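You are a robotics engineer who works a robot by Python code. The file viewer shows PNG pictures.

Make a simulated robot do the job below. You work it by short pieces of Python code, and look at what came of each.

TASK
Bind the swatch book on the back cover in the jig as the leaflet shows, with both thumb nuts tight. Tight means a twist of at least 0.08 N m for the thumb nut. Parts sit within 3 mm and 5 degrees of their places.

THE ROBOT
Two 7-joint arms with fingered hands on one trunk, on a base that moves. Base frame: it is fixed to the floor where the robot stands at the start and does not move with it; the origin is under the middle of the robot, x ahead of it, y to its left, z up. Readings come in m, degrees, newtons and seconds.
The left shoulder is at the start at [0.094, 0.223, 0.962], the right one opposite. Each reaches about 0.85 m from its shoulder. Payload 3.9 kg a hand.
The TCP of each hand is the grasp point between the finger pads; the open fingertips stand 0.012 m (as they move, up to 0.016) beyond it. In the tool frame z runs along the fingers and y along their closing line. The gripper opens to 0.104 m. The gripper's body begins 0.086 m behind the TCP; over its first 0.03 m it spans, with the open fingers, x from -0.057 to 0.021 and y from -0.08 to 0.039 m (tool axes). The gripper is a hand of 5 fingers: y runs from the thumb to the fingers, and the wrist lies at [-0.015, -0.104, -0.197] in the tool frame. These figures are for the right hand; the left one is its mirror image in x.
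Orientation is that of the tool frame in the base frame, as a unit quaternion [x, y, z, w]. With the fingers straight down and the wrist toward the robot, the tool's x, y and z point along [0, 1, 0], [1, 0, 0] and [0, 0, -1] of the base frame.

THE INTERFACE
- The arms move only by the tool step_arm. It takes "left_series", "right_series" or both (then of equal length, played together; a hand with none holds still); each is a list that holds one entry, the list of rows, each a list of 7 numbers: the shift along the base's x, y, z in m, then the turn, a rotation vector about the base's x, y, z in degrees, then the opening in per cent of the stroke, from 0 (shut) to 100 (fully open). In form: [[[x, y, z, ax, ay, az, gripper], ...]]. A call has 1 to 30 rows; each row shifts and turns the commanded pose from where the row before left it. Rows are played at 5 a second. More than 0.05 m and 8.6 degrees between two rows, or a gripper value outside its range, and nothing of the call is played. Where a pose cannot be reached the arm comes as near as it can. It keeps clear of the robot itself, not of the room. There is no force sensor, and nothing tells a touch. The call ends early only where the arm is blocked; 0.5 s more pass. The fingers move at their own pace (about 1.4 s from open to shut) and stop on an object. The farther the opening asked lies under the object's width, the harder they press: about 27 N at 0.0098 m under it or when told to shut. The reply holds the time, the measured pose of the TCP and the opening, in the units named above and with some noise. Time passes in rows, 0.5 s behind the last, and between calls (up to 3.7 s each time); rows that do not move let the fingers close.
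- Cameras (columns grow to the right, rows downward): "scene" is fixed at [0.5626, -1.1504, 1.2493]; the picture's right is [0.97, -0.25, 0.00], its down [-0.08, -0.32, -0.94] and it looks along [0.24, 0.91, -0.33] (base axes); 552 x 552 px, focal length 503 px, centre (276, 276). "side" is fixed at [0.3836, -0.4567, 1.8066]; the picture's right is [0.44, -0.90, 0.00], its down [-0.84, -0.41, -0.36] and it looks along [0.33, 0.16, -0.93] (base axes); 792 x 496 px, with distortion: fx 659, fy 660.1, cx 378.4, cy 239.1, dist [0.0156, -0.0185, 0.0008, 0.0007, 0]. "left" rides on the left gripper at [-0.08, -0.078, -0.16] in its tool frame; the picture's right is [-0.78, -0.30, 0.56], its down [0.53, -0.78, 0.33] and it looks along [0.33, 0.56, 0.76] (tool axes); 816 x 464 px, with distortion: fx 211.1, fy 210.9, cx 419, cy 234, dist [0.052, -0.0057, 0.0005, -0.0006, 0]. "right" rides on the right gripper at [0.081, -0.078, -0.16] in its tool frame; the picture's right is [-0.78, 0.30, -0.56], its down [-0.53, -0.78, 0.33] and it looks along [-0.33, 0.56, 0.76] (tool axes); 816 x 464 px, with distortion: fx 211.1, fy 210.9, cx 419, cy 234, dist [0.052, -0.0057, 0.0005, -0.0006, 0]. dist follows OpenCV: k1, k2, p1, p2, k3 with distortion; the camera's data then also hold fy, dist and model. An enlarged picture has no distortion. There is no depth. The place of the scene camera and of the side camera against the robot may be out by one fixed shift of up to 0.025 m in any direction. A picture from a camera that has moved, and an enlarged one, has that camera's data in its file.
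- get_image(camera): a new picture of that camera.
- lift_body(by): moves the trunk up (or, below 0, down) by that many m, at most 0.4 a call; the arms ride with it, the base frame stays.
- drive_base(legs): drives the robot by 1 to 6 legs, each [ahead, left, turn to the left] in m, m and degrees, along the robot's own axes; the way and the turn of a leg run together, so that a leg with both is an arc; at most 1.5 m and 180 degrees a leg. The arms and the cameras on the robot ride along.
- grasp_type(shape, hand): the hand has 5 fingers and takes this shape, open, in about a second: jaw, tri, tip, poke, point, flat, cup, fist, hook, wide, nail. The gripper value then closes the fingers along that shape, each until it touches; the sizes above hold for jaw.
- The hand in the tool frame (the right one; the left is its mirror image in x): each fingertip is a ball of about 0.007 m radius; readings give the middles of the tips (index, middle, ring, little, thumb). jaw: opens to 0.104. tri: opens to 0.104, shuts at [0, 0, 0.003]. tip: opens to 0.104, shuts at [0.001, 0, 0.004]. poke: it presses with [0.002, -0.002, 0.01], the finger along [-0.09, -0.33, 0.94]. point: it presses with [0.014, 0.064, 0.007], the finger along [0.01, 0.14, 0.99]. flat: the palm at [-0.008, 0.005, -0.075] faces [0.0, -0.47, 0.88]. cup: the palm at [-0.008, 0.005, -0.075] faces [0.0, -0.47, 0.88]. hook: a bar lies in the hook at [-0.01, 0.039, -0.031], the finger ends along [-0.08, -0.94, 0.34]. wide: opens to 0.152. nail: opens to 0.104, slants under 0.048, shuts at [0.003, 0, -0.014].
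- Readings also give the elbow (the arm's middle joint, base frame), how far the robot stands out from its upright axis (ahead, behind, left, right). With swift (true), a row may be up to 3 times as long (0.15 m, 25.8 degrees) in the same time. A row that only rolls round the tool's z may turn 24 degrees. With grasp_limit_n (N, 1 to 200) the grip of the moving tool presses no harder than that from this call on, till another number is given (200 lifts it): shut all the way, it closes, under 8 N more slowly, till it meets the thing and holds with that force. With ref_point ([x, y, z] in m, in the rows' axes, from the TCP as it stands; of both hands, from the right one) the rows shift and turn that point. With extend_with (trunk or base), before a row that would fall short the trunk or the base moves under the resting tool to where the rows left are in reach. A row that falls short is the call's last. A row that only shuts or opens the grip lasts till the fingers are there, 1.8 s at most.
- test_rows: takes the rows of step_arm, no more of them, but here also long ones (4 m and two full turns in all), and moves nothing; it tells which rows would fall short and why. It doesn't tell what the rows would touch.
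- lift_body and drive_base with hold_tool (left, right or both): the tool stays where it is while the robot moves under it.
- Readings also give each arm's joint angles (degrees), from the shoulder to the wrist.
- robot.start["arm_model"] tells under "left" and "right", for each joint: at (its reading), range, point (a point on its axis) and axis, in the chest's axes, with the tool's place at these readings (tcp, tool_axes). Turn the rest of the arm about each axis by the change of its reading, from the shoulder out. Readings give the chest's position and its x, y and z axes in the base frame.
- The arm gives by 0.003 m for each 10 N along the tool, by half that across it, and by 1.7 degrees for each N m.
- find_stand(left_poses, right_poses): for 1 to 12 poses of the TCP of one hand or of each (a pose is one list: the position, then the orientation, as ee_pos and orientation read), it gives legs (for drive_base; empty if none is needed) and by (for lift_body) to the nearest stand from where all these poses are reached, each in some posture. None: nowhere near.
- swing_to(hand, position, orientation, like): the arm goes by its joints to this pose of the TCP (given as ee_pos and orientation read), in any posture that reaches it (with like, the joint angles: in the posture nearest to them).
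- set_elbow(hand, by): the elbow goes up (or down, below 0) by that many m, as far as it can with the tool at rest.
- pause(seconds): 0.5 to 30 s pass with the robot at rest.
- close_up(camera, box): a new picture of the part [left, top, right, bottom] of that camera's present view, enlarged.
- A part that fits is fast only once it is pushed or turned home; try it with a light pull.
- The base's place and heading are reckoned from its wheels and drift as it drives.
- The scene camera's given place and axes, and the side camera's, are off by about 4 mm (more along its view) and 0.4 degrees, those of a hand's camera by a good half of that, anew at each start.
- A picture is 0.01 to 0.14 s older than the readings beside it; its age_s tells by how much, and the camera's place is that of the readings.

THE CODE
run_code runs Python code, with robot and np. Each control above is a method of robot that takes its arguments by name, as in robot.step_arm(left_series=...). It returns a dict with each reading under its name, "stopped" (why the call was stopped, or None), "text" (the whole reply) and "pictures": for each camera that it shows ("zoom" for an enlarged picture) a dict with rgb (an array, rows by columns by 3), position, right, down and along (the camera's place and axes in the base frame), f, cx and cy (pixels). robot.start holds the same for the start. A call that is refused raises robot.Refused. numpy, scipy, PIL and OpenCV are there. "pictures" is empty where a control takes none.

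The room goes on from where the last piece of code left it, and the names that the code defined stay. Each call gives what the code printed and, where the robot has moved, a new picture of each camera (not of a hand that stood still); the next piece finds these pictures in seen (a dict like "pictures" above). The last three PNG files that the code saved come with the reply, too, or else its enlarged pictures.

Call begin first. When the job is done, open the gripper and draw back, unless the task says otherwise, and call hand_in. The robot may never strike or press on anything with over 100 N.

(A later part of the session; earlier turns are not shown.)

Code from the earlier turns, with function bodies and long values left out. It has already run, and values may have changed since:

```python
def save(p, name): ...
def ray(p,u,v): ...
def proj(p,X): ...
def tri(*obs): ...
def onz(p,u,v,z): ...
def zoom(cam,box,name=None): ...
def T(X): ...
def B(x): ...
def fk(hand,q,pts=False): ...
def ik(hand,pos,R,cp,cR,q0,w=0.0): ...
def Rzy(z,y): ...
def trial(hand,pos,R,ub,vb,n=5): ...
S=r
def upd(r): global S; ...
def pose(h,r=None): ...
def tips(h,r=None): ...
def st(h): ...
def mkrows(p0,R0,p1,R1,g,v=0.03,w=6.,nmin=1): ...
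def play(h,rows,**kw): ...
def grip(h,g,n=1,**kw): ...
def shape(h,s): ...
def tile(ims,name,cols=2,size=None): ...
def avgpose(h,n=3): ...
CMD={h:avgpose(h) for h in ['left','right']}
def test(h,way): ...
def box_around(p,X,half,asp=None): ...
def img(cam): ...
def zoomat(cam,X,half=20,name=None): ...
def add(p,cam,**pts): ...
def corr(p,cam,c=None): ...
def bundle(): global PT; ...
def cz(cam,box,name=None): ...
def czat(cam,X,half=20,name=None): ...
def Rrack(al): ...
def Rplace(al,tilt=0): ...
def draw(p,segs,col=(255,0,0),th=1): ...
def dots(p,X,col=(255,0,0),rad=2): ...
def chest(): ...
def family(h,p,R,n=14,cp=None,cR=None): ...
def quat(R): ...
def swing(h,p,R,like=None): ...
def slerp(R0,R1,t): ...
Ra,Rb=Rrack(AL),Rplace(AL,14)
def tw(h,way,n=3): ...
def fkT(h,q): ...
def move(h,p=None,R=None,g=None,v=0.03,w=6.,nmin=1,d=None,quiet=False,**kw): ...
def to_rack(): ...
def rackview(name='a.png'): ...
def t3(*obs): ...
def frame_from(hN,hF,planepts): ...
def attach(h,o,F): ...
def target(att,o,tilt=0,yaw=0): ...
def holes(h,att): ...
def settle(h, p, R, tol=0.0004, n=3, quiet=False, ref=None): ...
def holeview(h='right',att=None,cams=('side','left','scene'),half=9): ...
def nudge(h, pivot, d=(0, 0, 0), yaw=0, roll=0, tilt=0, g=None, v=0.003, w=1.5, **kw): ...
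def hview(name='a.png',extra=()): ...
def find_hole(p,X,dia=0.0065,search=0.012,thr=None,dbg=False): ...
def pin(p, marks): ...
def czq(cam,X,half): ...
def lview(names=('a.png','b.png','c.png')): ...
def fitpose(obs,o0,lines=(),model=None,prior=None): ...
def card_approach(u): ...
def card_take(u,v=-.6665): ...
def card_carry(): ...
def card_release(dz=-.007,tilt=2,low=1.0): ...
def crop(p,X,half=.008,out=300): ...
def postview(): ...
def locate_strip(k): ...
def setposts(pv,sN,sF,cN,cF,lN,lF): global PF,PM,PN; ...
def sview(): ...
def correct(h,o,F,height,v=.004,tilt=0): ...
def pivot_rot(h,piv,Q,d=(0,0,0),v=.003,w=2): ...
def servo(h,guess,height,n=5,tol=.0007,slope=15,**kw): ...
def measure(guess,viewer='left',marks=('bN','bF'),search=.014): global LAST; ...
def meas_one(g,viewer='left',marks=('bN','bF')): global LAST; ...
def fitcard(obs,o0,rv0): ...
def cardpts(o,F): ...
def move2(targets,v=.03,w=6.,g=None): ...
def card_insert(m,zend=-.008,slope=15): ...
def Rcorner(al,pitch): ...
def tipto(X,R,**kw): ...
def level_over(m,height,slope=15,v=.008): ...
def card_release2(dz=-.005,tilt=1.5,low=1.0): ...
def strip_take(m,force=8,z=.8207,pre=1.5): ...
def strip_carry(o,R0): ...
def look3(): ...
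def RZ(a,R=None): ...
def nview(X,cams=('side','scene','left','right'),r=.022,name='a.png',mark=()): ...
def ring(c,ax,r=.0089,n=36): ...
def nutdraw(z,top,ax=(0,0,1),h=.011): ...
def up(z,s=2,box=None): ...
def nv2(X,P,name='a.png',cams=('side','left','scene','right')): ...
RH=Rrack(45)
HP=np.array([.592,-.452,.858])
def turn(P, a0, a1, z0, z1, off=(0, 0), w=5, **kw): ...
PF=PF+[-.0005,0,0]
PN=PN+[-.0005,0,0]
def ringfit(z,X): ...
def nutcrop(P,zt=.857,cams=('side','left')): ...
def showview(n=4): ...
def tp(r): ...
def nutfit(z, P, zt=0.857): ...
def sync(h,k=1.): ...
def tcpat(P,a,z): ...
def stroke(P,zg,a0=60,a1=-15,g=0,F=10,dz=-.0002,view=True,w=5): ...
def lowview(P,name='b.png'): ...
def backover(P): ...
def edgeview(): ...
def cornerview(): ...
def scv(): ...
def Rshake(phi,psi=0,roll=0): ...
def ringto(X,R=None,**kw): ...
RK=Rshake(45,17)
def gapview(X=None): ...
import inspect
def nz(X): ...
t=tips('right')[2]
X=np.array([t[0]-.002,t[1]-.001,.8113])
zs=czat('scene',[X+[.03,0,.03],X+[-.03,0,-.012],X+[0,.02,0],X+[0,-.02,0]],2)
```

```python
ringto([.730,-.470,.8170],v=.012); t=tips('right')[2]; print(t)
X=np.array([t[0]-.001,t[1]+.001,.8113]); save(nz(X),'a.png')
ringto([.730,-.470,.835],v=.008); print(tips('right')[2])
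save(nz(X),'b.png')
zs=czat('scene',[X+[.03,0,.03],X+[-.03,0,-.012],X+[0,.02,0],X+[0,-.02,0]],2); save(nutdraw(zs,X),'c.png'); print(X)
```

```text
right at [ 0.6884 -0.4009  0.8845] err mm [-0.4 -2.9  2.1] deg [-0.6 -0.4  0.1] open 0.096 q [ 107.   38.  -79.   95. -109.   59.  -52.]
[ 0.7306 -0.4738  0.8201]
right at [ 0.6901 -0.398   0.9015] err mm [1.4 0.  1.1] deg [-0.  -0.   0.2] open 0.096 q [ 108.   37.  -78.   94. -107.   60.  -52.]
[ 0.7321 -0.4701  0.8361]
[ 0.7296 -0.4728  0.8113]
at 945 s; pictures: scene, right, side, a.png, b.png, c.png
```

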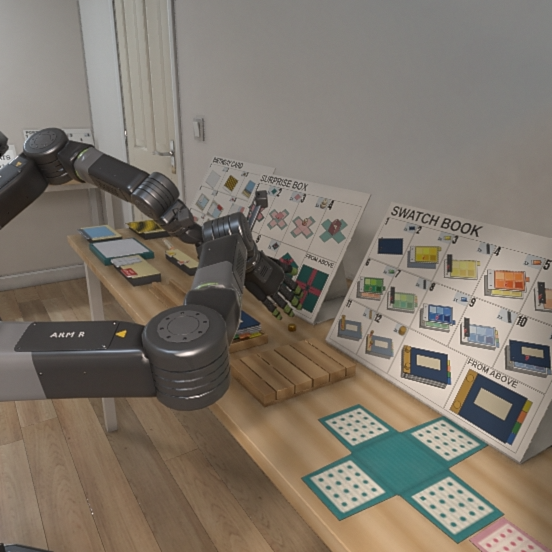

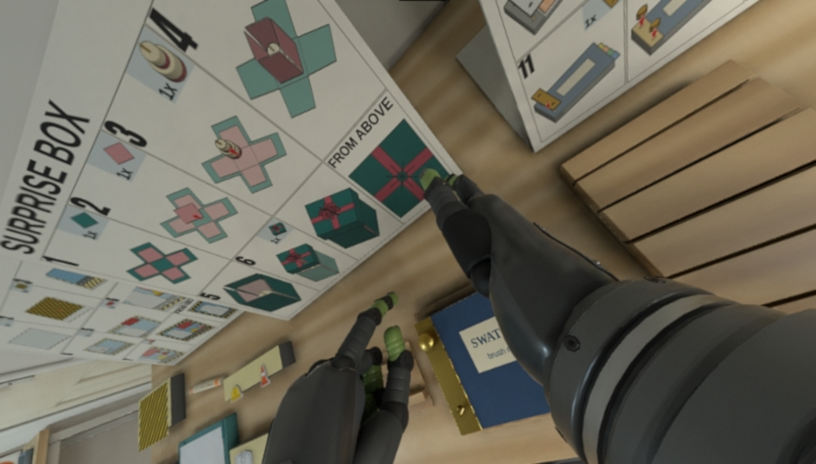

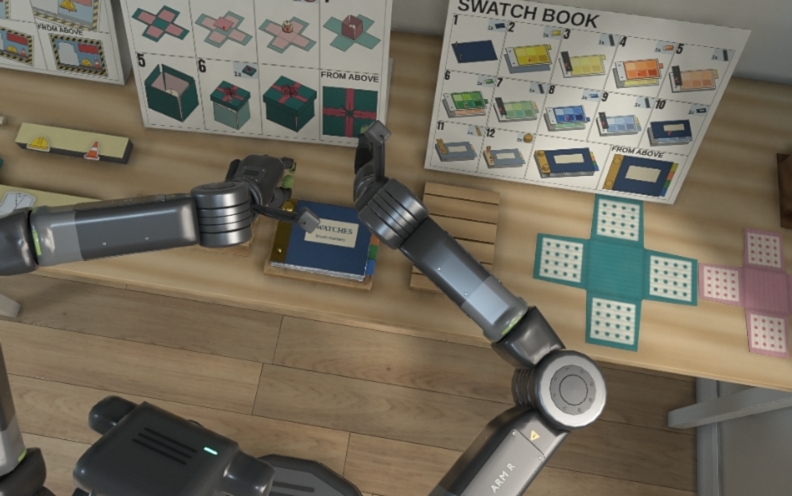

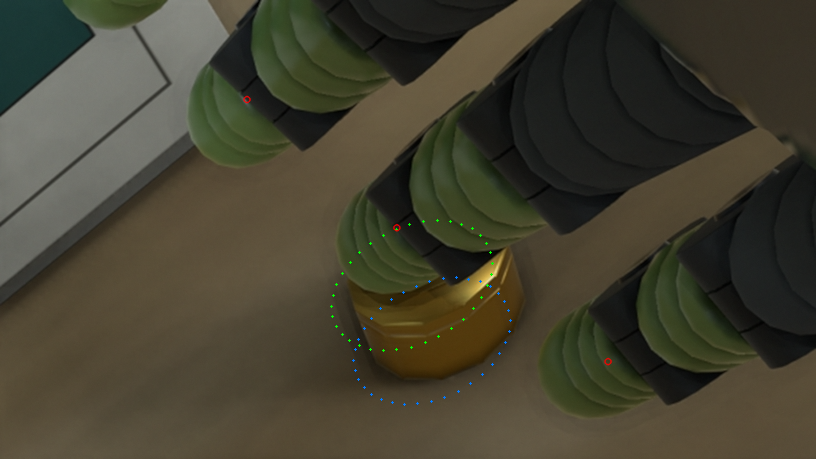

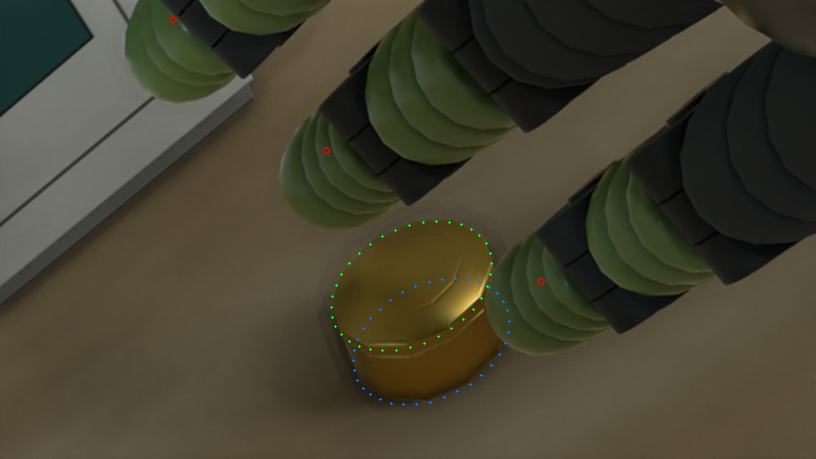

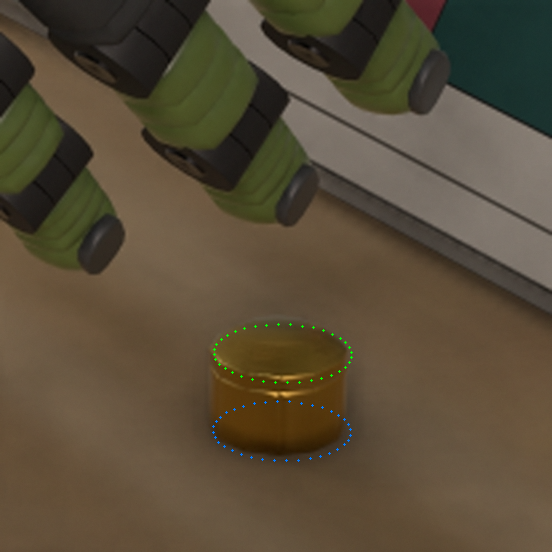

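```python
N2=np.array([.7295,-.4726,.8113])
move('right',[.65,-.47,.97],RK,v=.04)
move('right',[.60,-.58,.97],RK,v=.04)
shape('right','tri'); print(pose('right')[0], CMD['right'][0])
print(np.round(Ra,2),np.round(RH,2),HP)
tw('right',[(np.array([.60,-.60,.95]),RH)])
tw('right',[(np.array([.60,-.60,.95]),Ra)])
```

```text
right at [ 0.6512 -0.4702  0.9715] err mm [ 1.2 -0.2  1.5] deg [ 0.1 -0.1  0.3] open 0.096 q [115.  49. -73. 100. -95.  67. -58.]
right at [ 0.6007 -0.5801  0.9698] err mm [ 0.7 -0.1 -0.2] deg [ 0.1 -0.1  0.3] open 0.096 q [112.  67. -68. 107. -85.  68. -71.]
[ 0.6016 -0.5799  0.9708] [ 0.6  -0.58  0.97]
[[-0.    1.    0.  ]
 [ 0.42  0.    0.91]
 [ 0.91  0.   -0.42]] [[-0.    1.    0.  ]
 [ 0.71  0.    0.71]
 [ 0.71  0.   -0.71]] [ 0.592 -0.452  0.858]
every row is in reach
every row is in reach
at 949 s; pictures: scene, right, side
```

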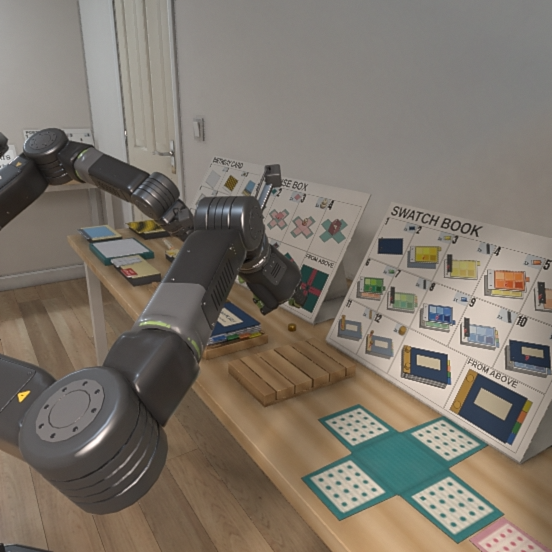

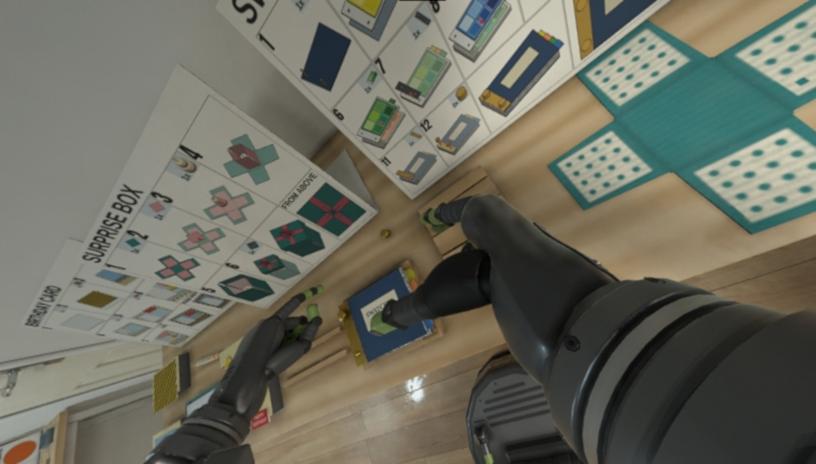

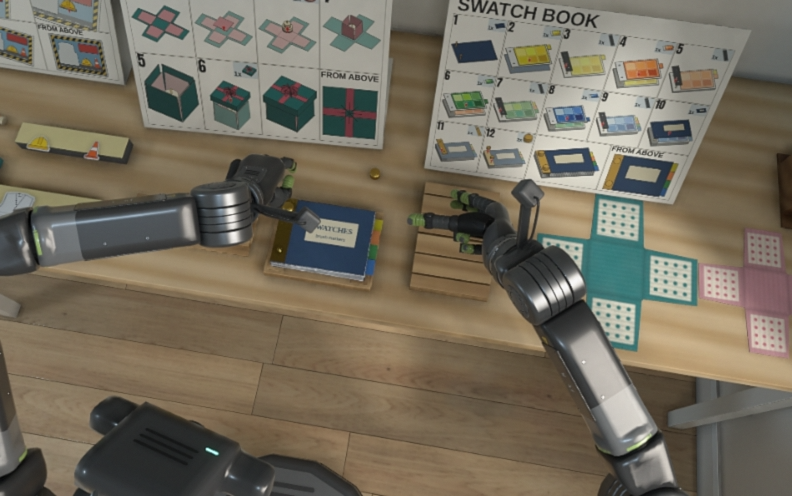

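```python
move('right',[.60,-.64,.94],RH,v=.04,w=7)
move('left',[.62,-.35,.92],RZ(75),v=.04)
shape('left','tri'); grip('left',28,1)
p,R=pose('left'); print(np.round((tips('left')-p)@R*1000,1))
print(S.keys() if isinstance(S,dict) else S)
for a in (45,55,65,75):
    print(a); tw('left',[(np.array([.70,-.45,.90]),RZ(a)),(np.array([N2[0],N2[1],.85]),RZ(a)),(np.array([N2[0],N2[1],.8123]),RZ(a))])
```

```text
right at [ 0.6003 -0.6393  0.9409] err mm [0.3 0.7 0.9] deg [0.  0.2 0.2] open 0.1039 q [ 102.   72.  -64.   97.  -71.   59. -142.]
left at [ 0.621  -0.3508  0.9205] err mm [ 1.  -0.8  0.5] deg [ 0.3 -0.3 -0.1] open 0.0961 q [ 142.   20. -108.   91.   90.  -63.   59.]
[[ -7.6  21.4   4.1]
 [  9.   22.2   3.9]
 [ 24.6  -6.6 -54.8]
 [ 35.9  -7.5 -62.2]
 [  0.5 -21.6   3.2]]
dict_keys(['stopped', 'text', 'clock', 'left_ee_pos', 'left_orientation', 'left_opening', 'left_shape', 'left_fingertips', 'left_joint angles', 'left_elbow', 'right_ee_pos', 'right_orientation', 'right_opening', 'right_shape', 'right_fingertips', 'right_joint angles', 'right_elbow', "left joints allow a turn about the tool's z of", 'trunk travel left (down, up)', 'robot x, y, heading', 'stands out', 'chest position', 'chest axes', 'pictures'])
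45
every row is in reach
55
every row is in reach
65
every row is in reach
75
every row is in reach
at 956 s; pictures: scene, right, left, side
```

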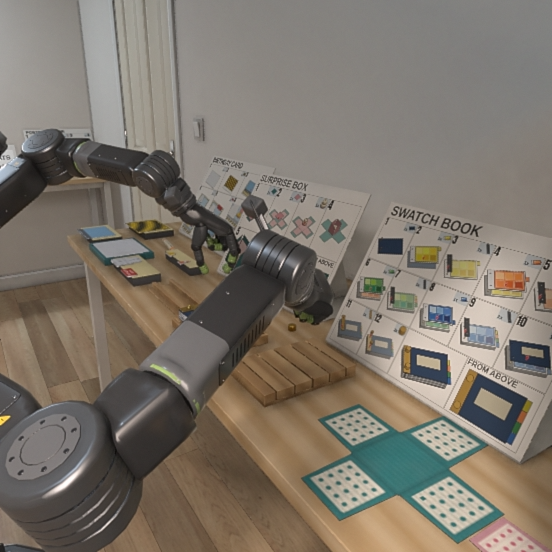

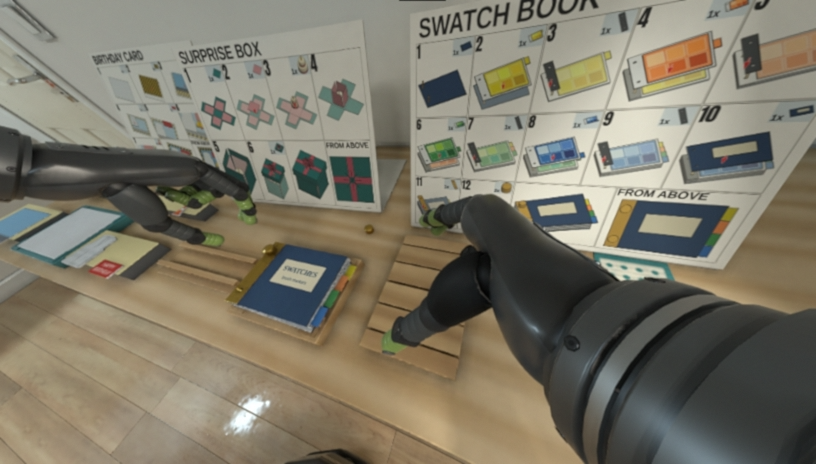

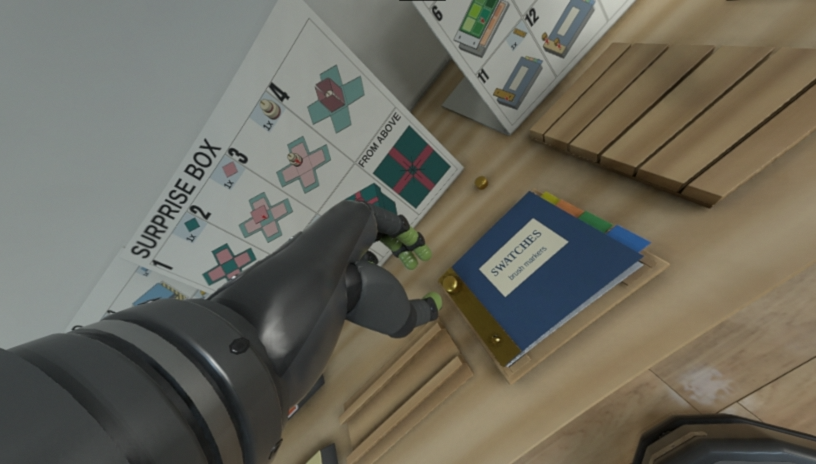

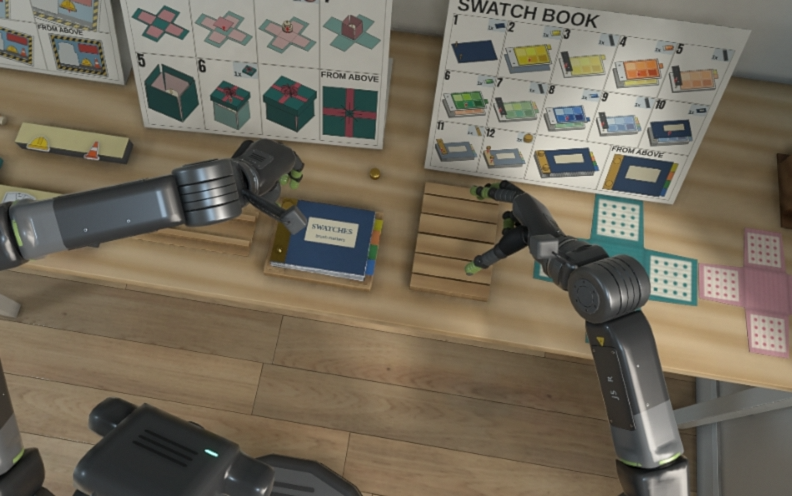

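```python
move('left',[.70,-.45,.90],RZ(55),v=.04)
move('left',tcpat(N2,55,.86),RZ(55),v=.03)
move('left',tcpat(N2,55,.830),RZ(55),v=.015)
def hv(X,name='a.png'):
    pts=[X+[.025,.025,.03],X+[-.025,-.025,.03],X+[.025,-.025,-.012],X+[-.025,.025,-.012]]
    out=[]
    for c in ('side','left','scene','right'):
        z=czat(c,pts,1); q=nutdraw(z,X); q=dots(q,tips('left')[[0,1,4]],(255,0,0),3); out.append(q)
    tile(out,name)
hv(N2); print(tips('left')[[0,1,4]])
```

```text
left at [ 0.7003 -0.4499  0.8988] err mm [ 0.3  0.1 -1.2] deg [-0.1  0.2 -0.1] open 0.0305 q [127.   1. -99.  55.  99. -59.  21.]
left at [ 0.7287 -0.471   0.8597] err mm [-1.4  2.  -0.3] deg [0.  0.  0.2] open 0.0305 q [119.  -7. -95.  40.  94. -59.  14.]
left at [ 0.7297 -0.4728  0.8283] err mm [-0.4  0.2 -1.7] deg [-0.1 -0.   0.2] open 0.0305 q [116.  -6. -96.  42.  92. -56.  16.]
[[ 0.7421 -0.491   0.8244]
 [ 0.753  -0.4781  0.8244]
 [ 0.7122 -0.4601  0.8251]]
at 959 s; pictures: scene, left, side, a.png
```

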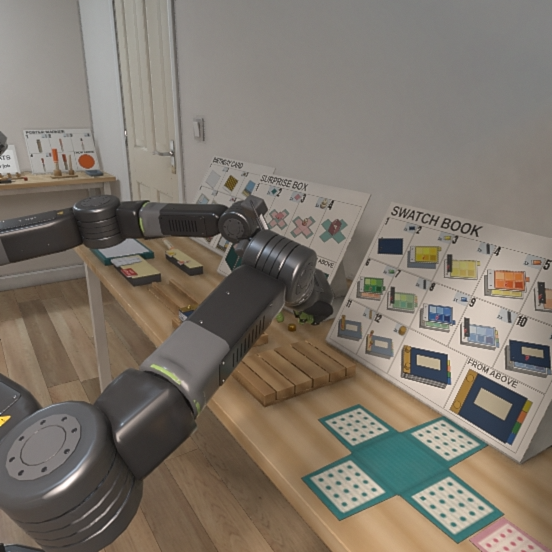

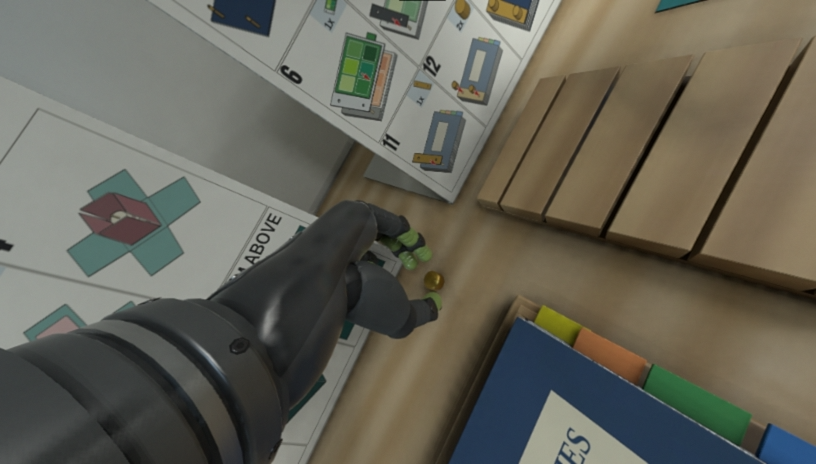

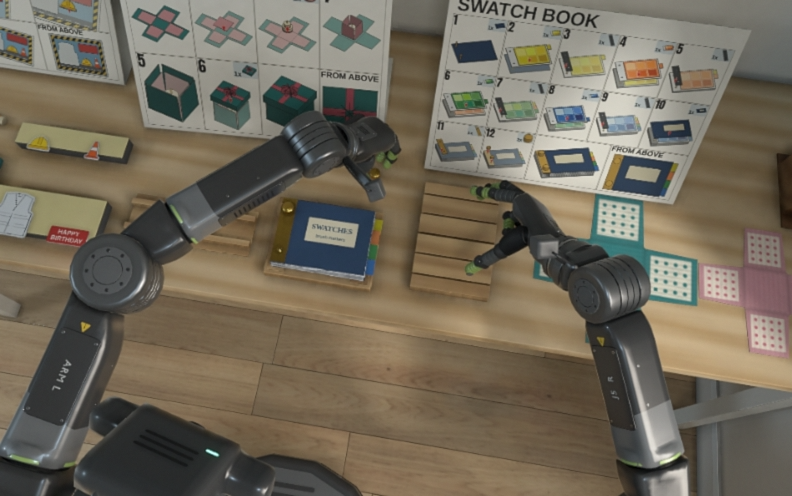

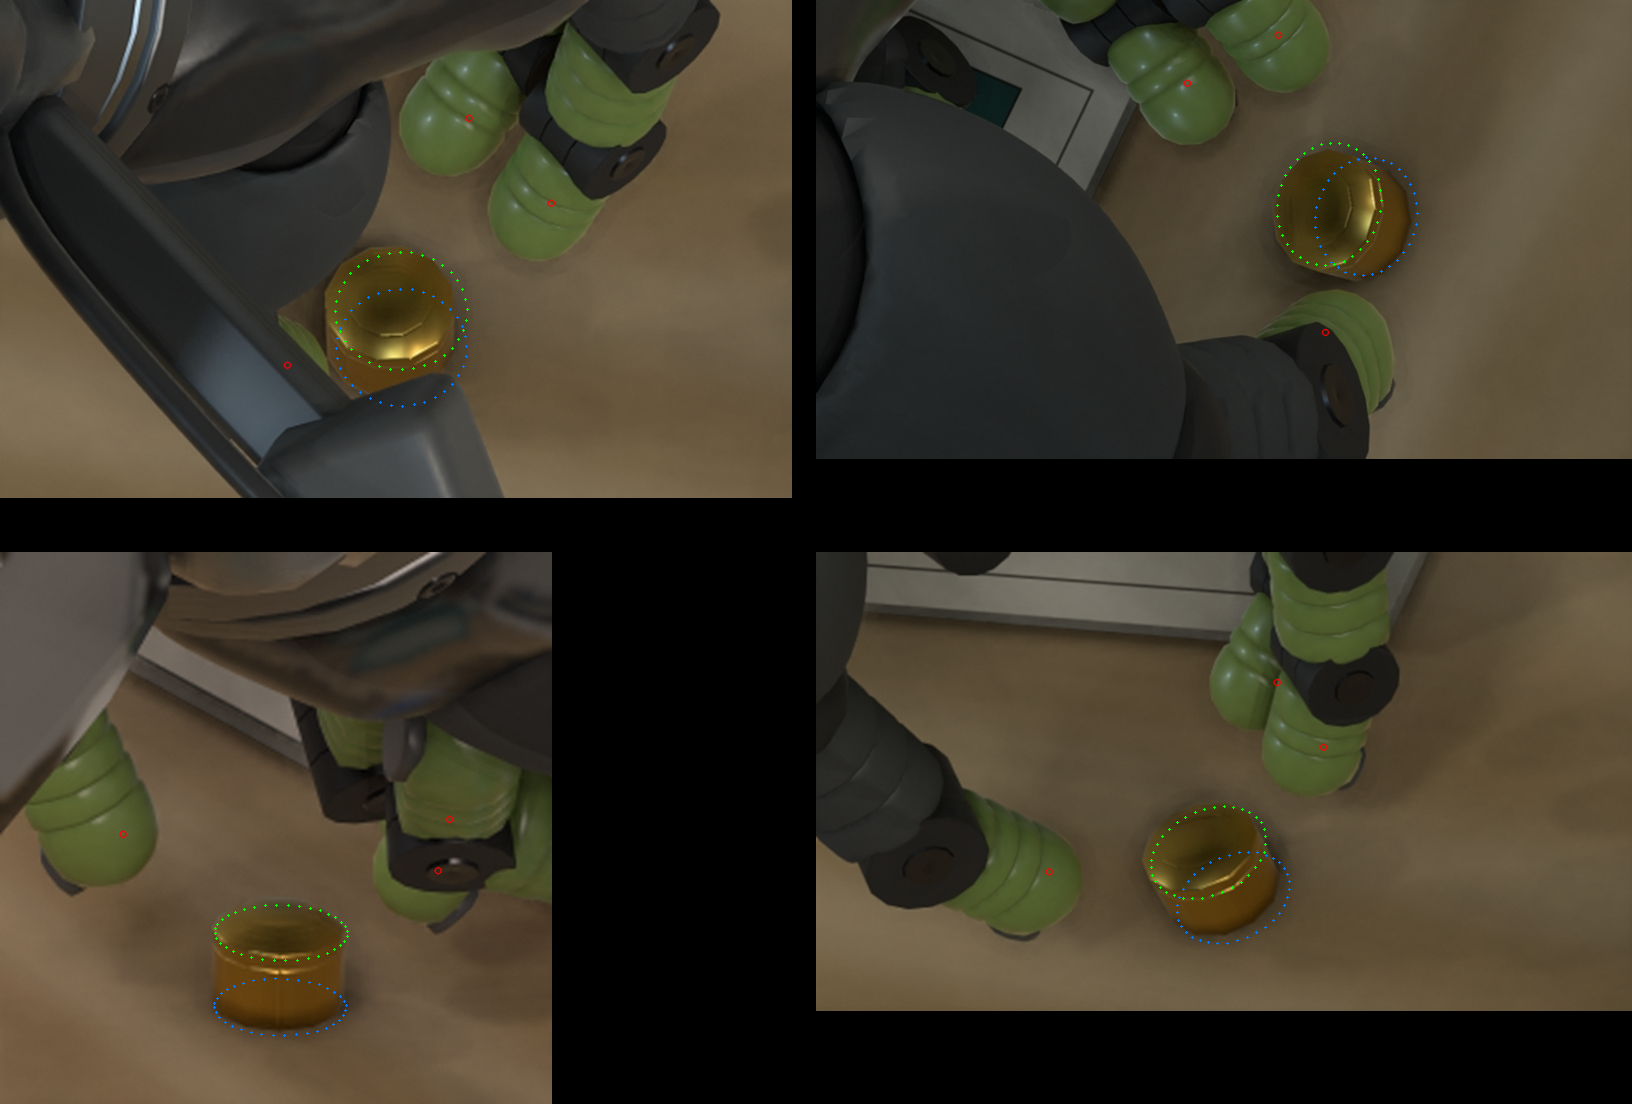

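```python
N2=np.array([.7294,-.4718,.8113])
move('left',tcpat(N2,55,.818),RZ(55),v=.01)
move('left',tcpat(N2,55,.8125),RZ(55),v=.004)
r=grip('left',0,2,grasp_limit_n=8); print(r['left_opening'],tp(r)); print(pose('left')[0])
hv(N2,'a.png')
move('left',d=[0,0,.012],v=.008)
p,R=pose('left'); hv(p+[0,0,-.001],'b.png'); print(S['left_opening'])
```

```text
left at [ 0.7303 -0.4725  0.8161] err mm [ 0.3 -0.3 -1.9] deg [-0.1 -0.   0.2] open 0.0305 q [115.  -6. -96.  43.  91. -55.  16.]
left at [ 0.7296 -0.4726  0.8127] err mm [-0.4 -0.4  0.2] deg [-0.1 -0.   0.2] open 0.0305 q [115.  -6. -96.  43.  90. -55.  17.]
0.0122 (0.0122, [[-8.4, 9.8, 3.6], [8.9, 11.3, 3.2], [0.7, -17.4, 2.9]])
[ 0.7296 -0.4727  0.8129]
left at [ 0.7295 -0.4726  0.8238] err mm [-0.5 -0.4 -0.7] deg [-0.1 -0.   0.2] open 0.0117 q [116.  -6. -95.  43.  91. -56.  16.]
0.0117
at 962 s; pictures: scene, left, side, a.png, b.png
```

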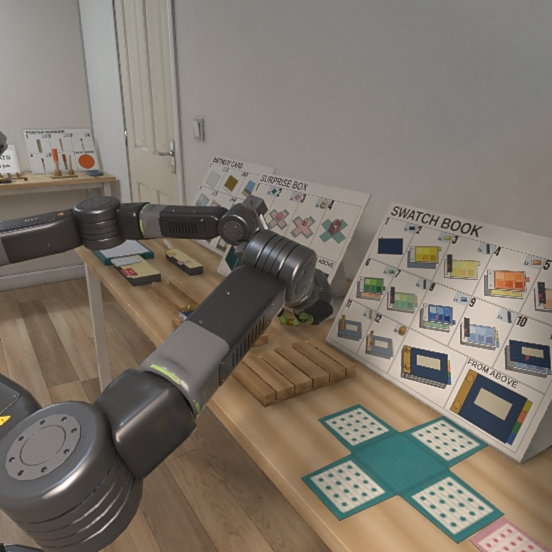

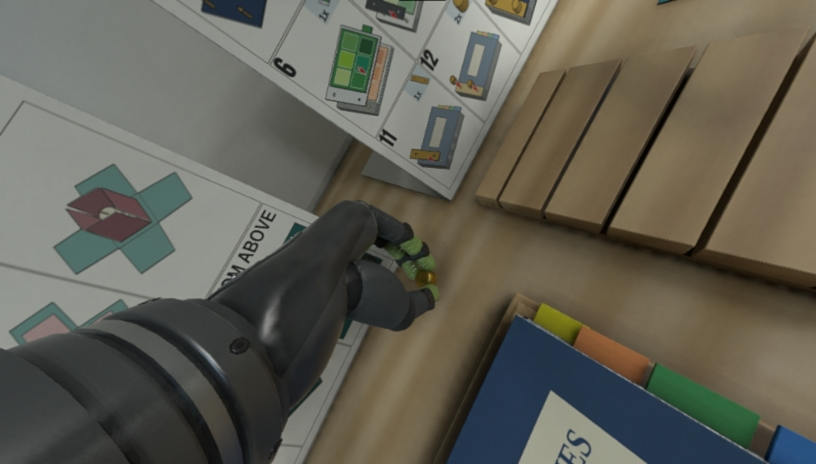

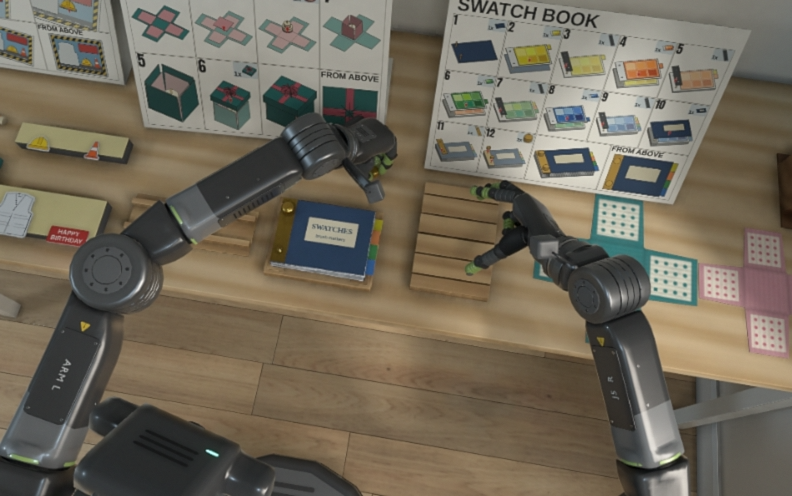

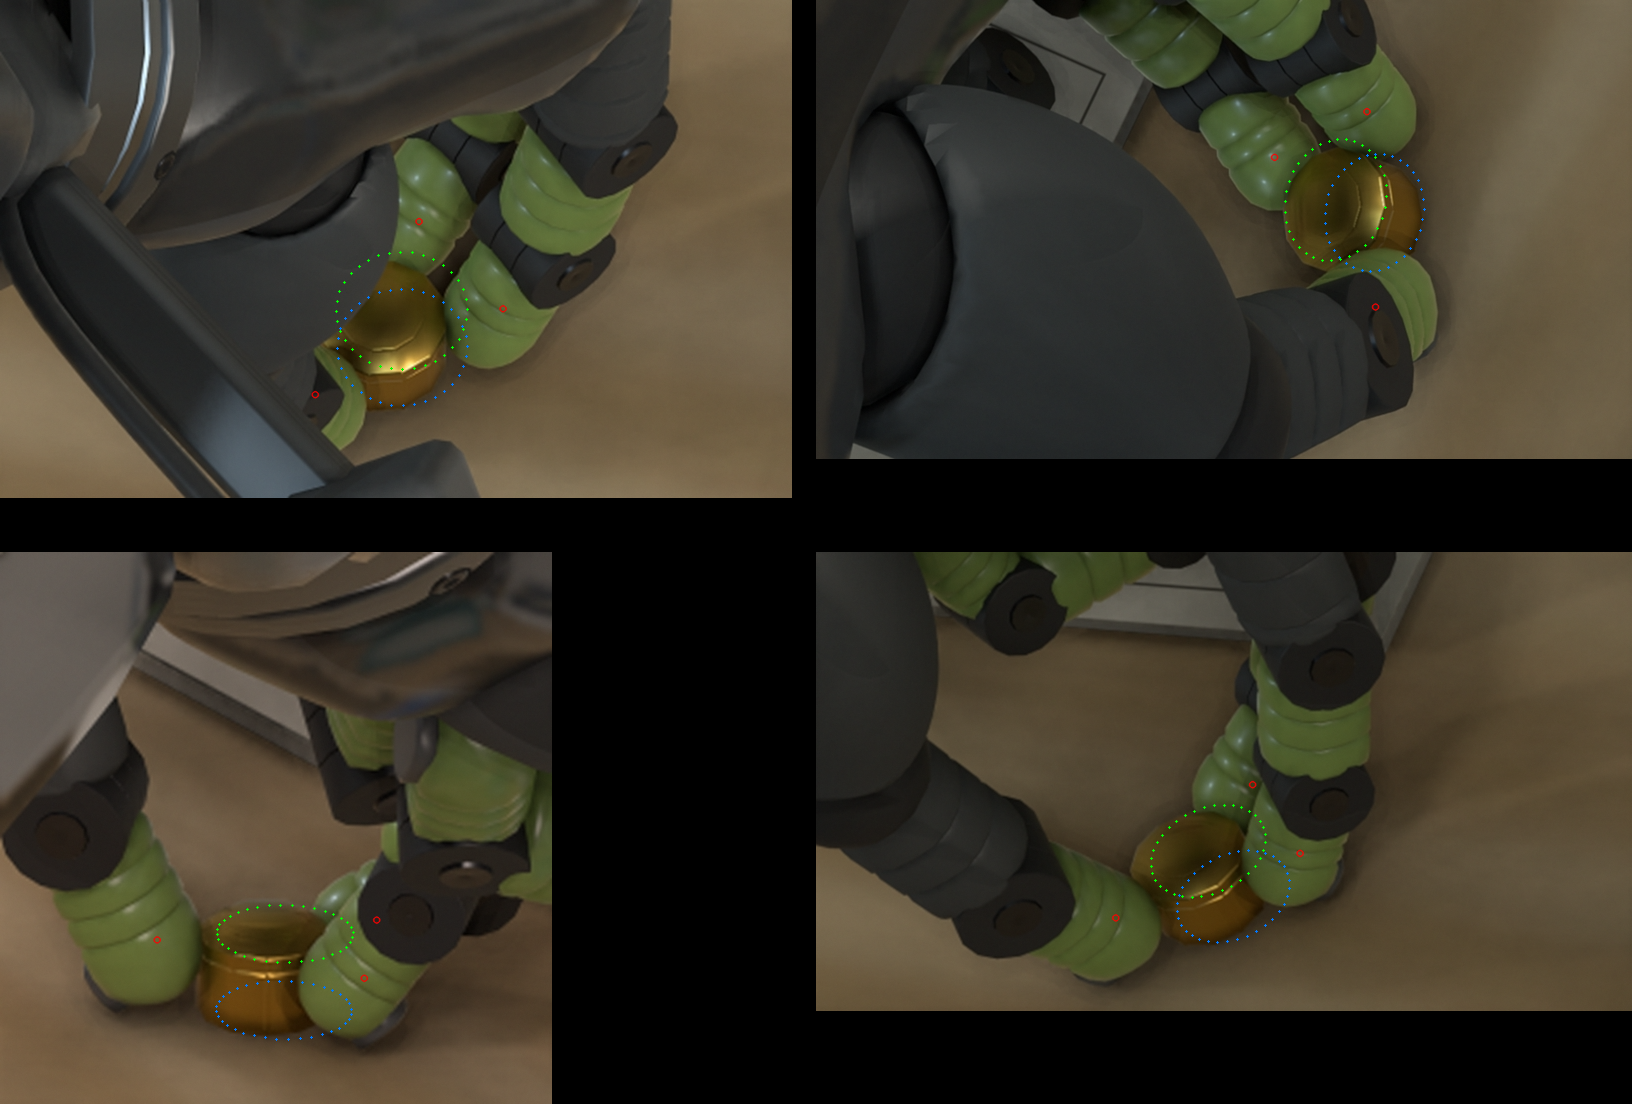

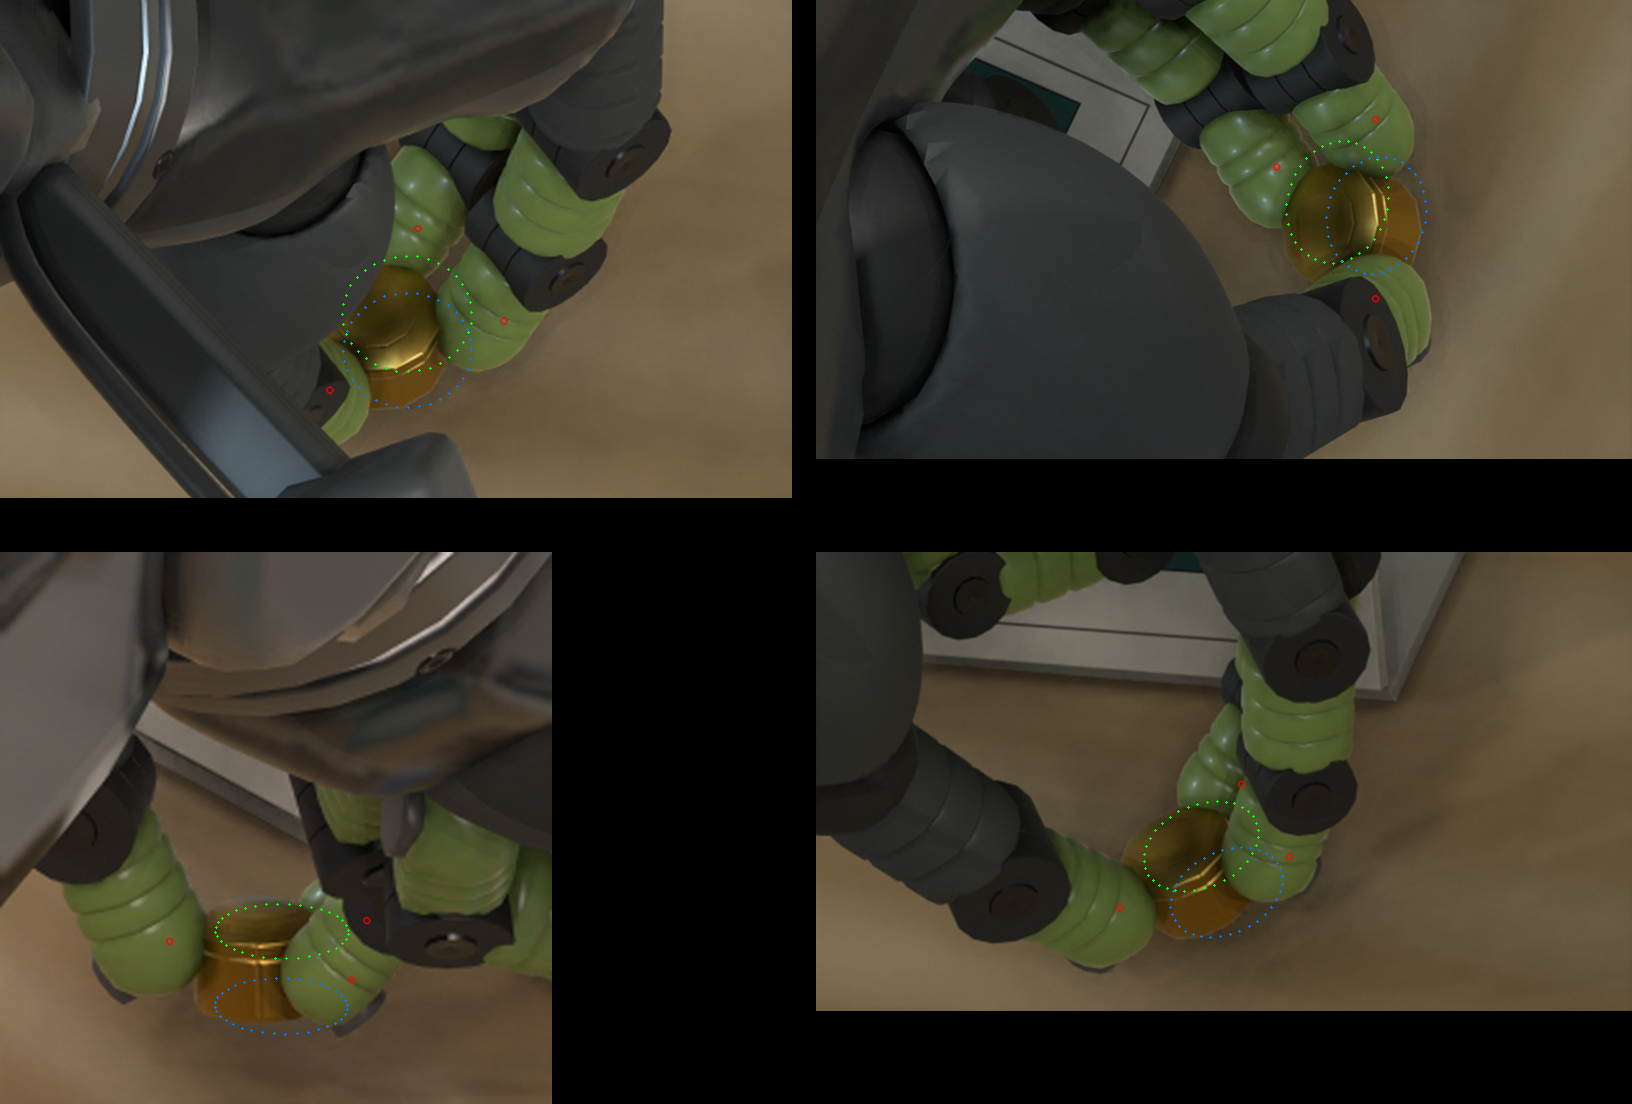

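```python
move('left',d=[0,0,.02],v=.015)
move('left',[.71,-.45,.89],RZ(55),v=.025)
print(tp(S))
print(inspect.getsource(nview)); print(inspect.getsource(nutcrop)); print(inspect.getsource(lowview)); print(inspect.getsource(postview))
move('right',[.62,-.60,.90],RH,v=.04)
def pv(P,name='a.png',cams=('side','left','scene','right')):
    pts=[P+[.009,.009,.003],P+[-.009,-.009,.003],P+[.009,-.009,-.01],P+[-.009,.009,-.01]]
    zs=[czat(c,pts,1) for c in cams]
    tile([dots(z,[P,[P[0],P[1],.8433]],(255,0,0),2) for z in zs],name); return zs
print(PN,PF); zs=pv(PN)
```

```text
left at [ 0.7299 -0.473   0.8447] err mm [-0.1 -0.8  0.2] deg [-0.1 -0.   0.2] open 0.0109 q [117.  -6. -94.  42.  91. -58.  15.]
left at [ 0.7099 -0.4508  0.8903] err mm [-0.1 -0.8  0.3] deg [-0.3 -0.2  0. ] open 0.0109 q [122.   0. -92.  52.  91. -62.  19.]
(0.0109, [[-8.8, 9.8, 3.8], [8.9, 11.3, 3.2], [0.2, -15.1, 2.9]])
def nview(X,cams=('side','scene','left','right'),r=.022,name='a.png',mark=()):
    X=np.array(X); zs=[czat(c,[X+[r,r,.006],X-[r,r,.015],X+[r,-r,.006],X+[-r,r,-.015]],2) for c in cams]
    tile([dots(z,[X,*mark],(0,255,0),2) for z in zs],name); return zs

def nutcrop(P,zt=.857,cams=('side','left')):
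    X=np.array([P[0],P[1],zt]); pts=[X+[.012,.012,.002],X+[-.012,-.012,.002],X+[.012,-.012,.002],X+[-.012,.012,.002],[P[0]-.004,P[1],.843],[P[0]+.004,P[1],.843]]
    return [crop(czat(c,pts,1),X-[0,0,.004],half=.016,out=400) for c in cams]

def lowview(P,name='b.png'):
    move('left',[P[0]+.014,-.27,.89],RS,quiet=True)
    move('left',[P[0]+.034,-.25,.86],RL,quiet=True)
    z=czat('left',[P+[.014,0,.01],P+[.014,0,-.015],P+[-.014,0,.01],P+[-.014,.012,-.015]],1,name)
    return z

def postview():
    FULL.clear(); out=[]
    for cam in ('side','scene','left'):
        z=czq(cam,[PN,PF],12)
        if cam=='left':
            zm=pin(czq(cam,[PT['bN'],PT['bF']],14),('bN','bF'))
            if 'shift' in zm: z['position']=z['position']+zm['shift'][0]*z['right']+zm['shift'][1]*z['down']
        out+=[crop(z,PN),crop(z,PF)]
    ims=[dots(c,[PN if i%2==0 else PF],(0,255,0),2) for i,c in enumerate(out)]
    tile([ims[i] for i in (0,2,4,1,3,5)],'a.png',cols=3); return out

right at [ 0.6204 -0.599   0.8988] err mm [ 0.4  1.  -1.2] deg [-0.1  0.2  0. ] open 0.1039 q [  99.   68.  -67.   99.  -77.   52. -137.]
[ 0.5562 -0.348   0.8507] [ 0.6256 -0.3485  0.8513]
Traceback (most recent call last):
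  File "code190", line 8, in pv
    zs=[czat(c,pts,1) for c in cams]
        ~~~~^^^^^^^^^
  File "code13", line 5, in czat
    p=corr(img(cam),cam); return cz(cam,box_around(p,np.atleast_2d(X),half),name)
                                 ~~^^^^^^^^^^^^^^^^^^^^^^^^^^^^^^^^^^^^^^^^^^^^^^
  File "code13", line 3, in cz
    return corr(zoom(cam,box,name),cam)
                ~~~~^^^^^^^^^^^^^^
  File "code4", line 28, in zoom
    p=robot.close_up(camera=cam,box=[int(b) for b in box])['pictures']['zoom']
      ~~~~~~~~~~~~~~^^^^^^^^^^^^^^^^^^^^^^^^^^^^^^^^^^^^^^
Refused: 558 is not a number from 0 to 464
at 965 s; pictures: scene, right, left, side, 2122_zoom.png
```

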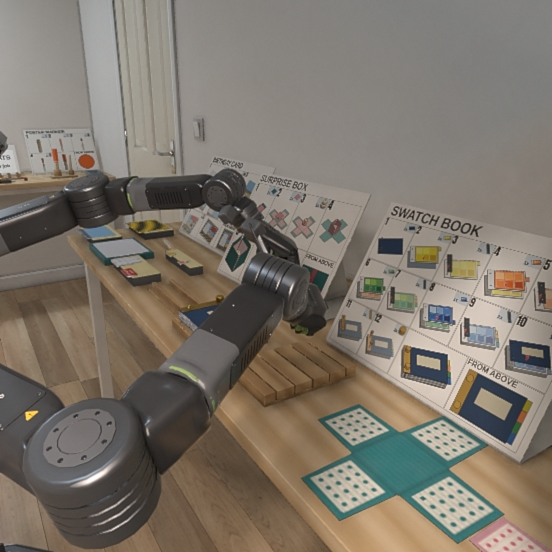

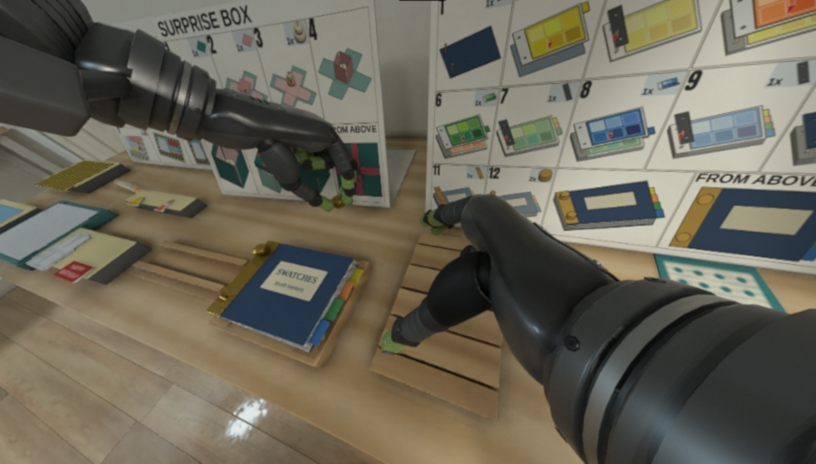

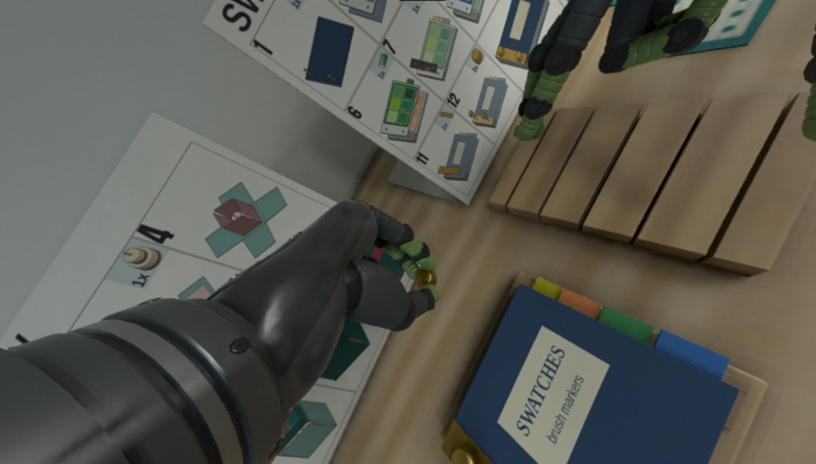

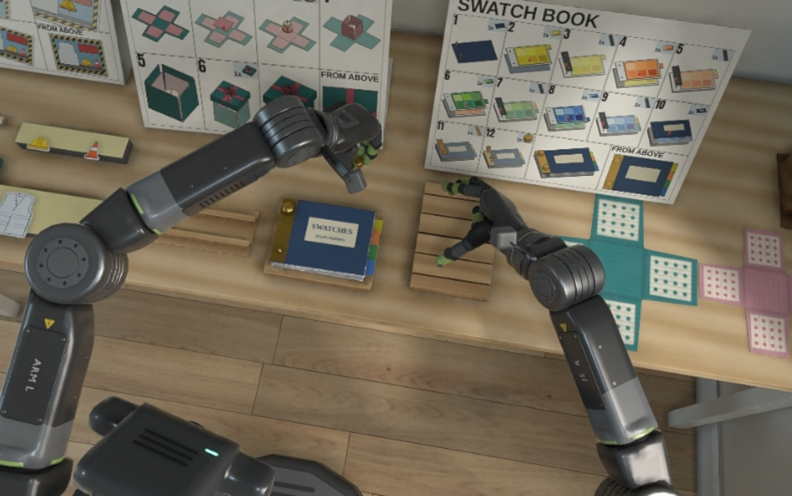

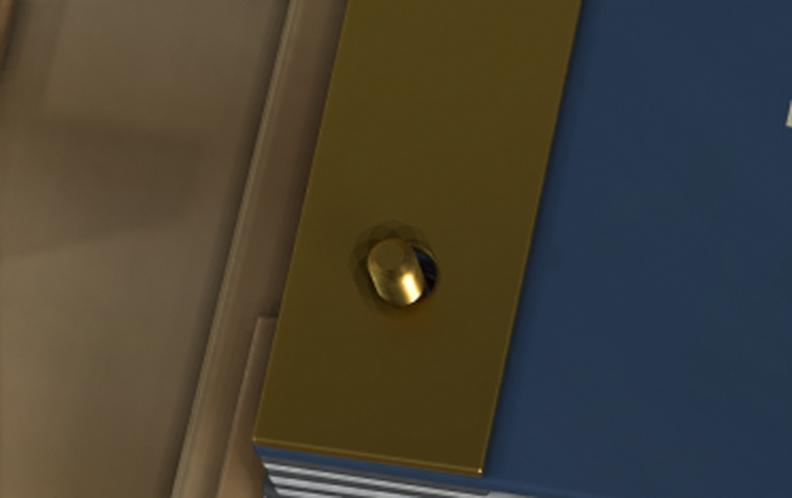

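```python
p,R=pose('left'); X=p+[0,0,-.001]
pts=[X+[.014,.014,.004],X+[-.014,-.014,.004],X+[.014,-.014,-.014],X+[-.014,.014,-.014]]
tile([nutdraw(czat(c,pts,1),X) for c in ('side','left','scene','right')],'b.png')
zs=pv(PN,cams=('side','scene','right')); print(tp(S))
```

```text
(0.0109, [[-8.8, 9.8, 3.8], [8.9, 11.3, 3.2], [0.2, -15.1, 2.9]])
at 965 s; pictures: b.png, a.png
```

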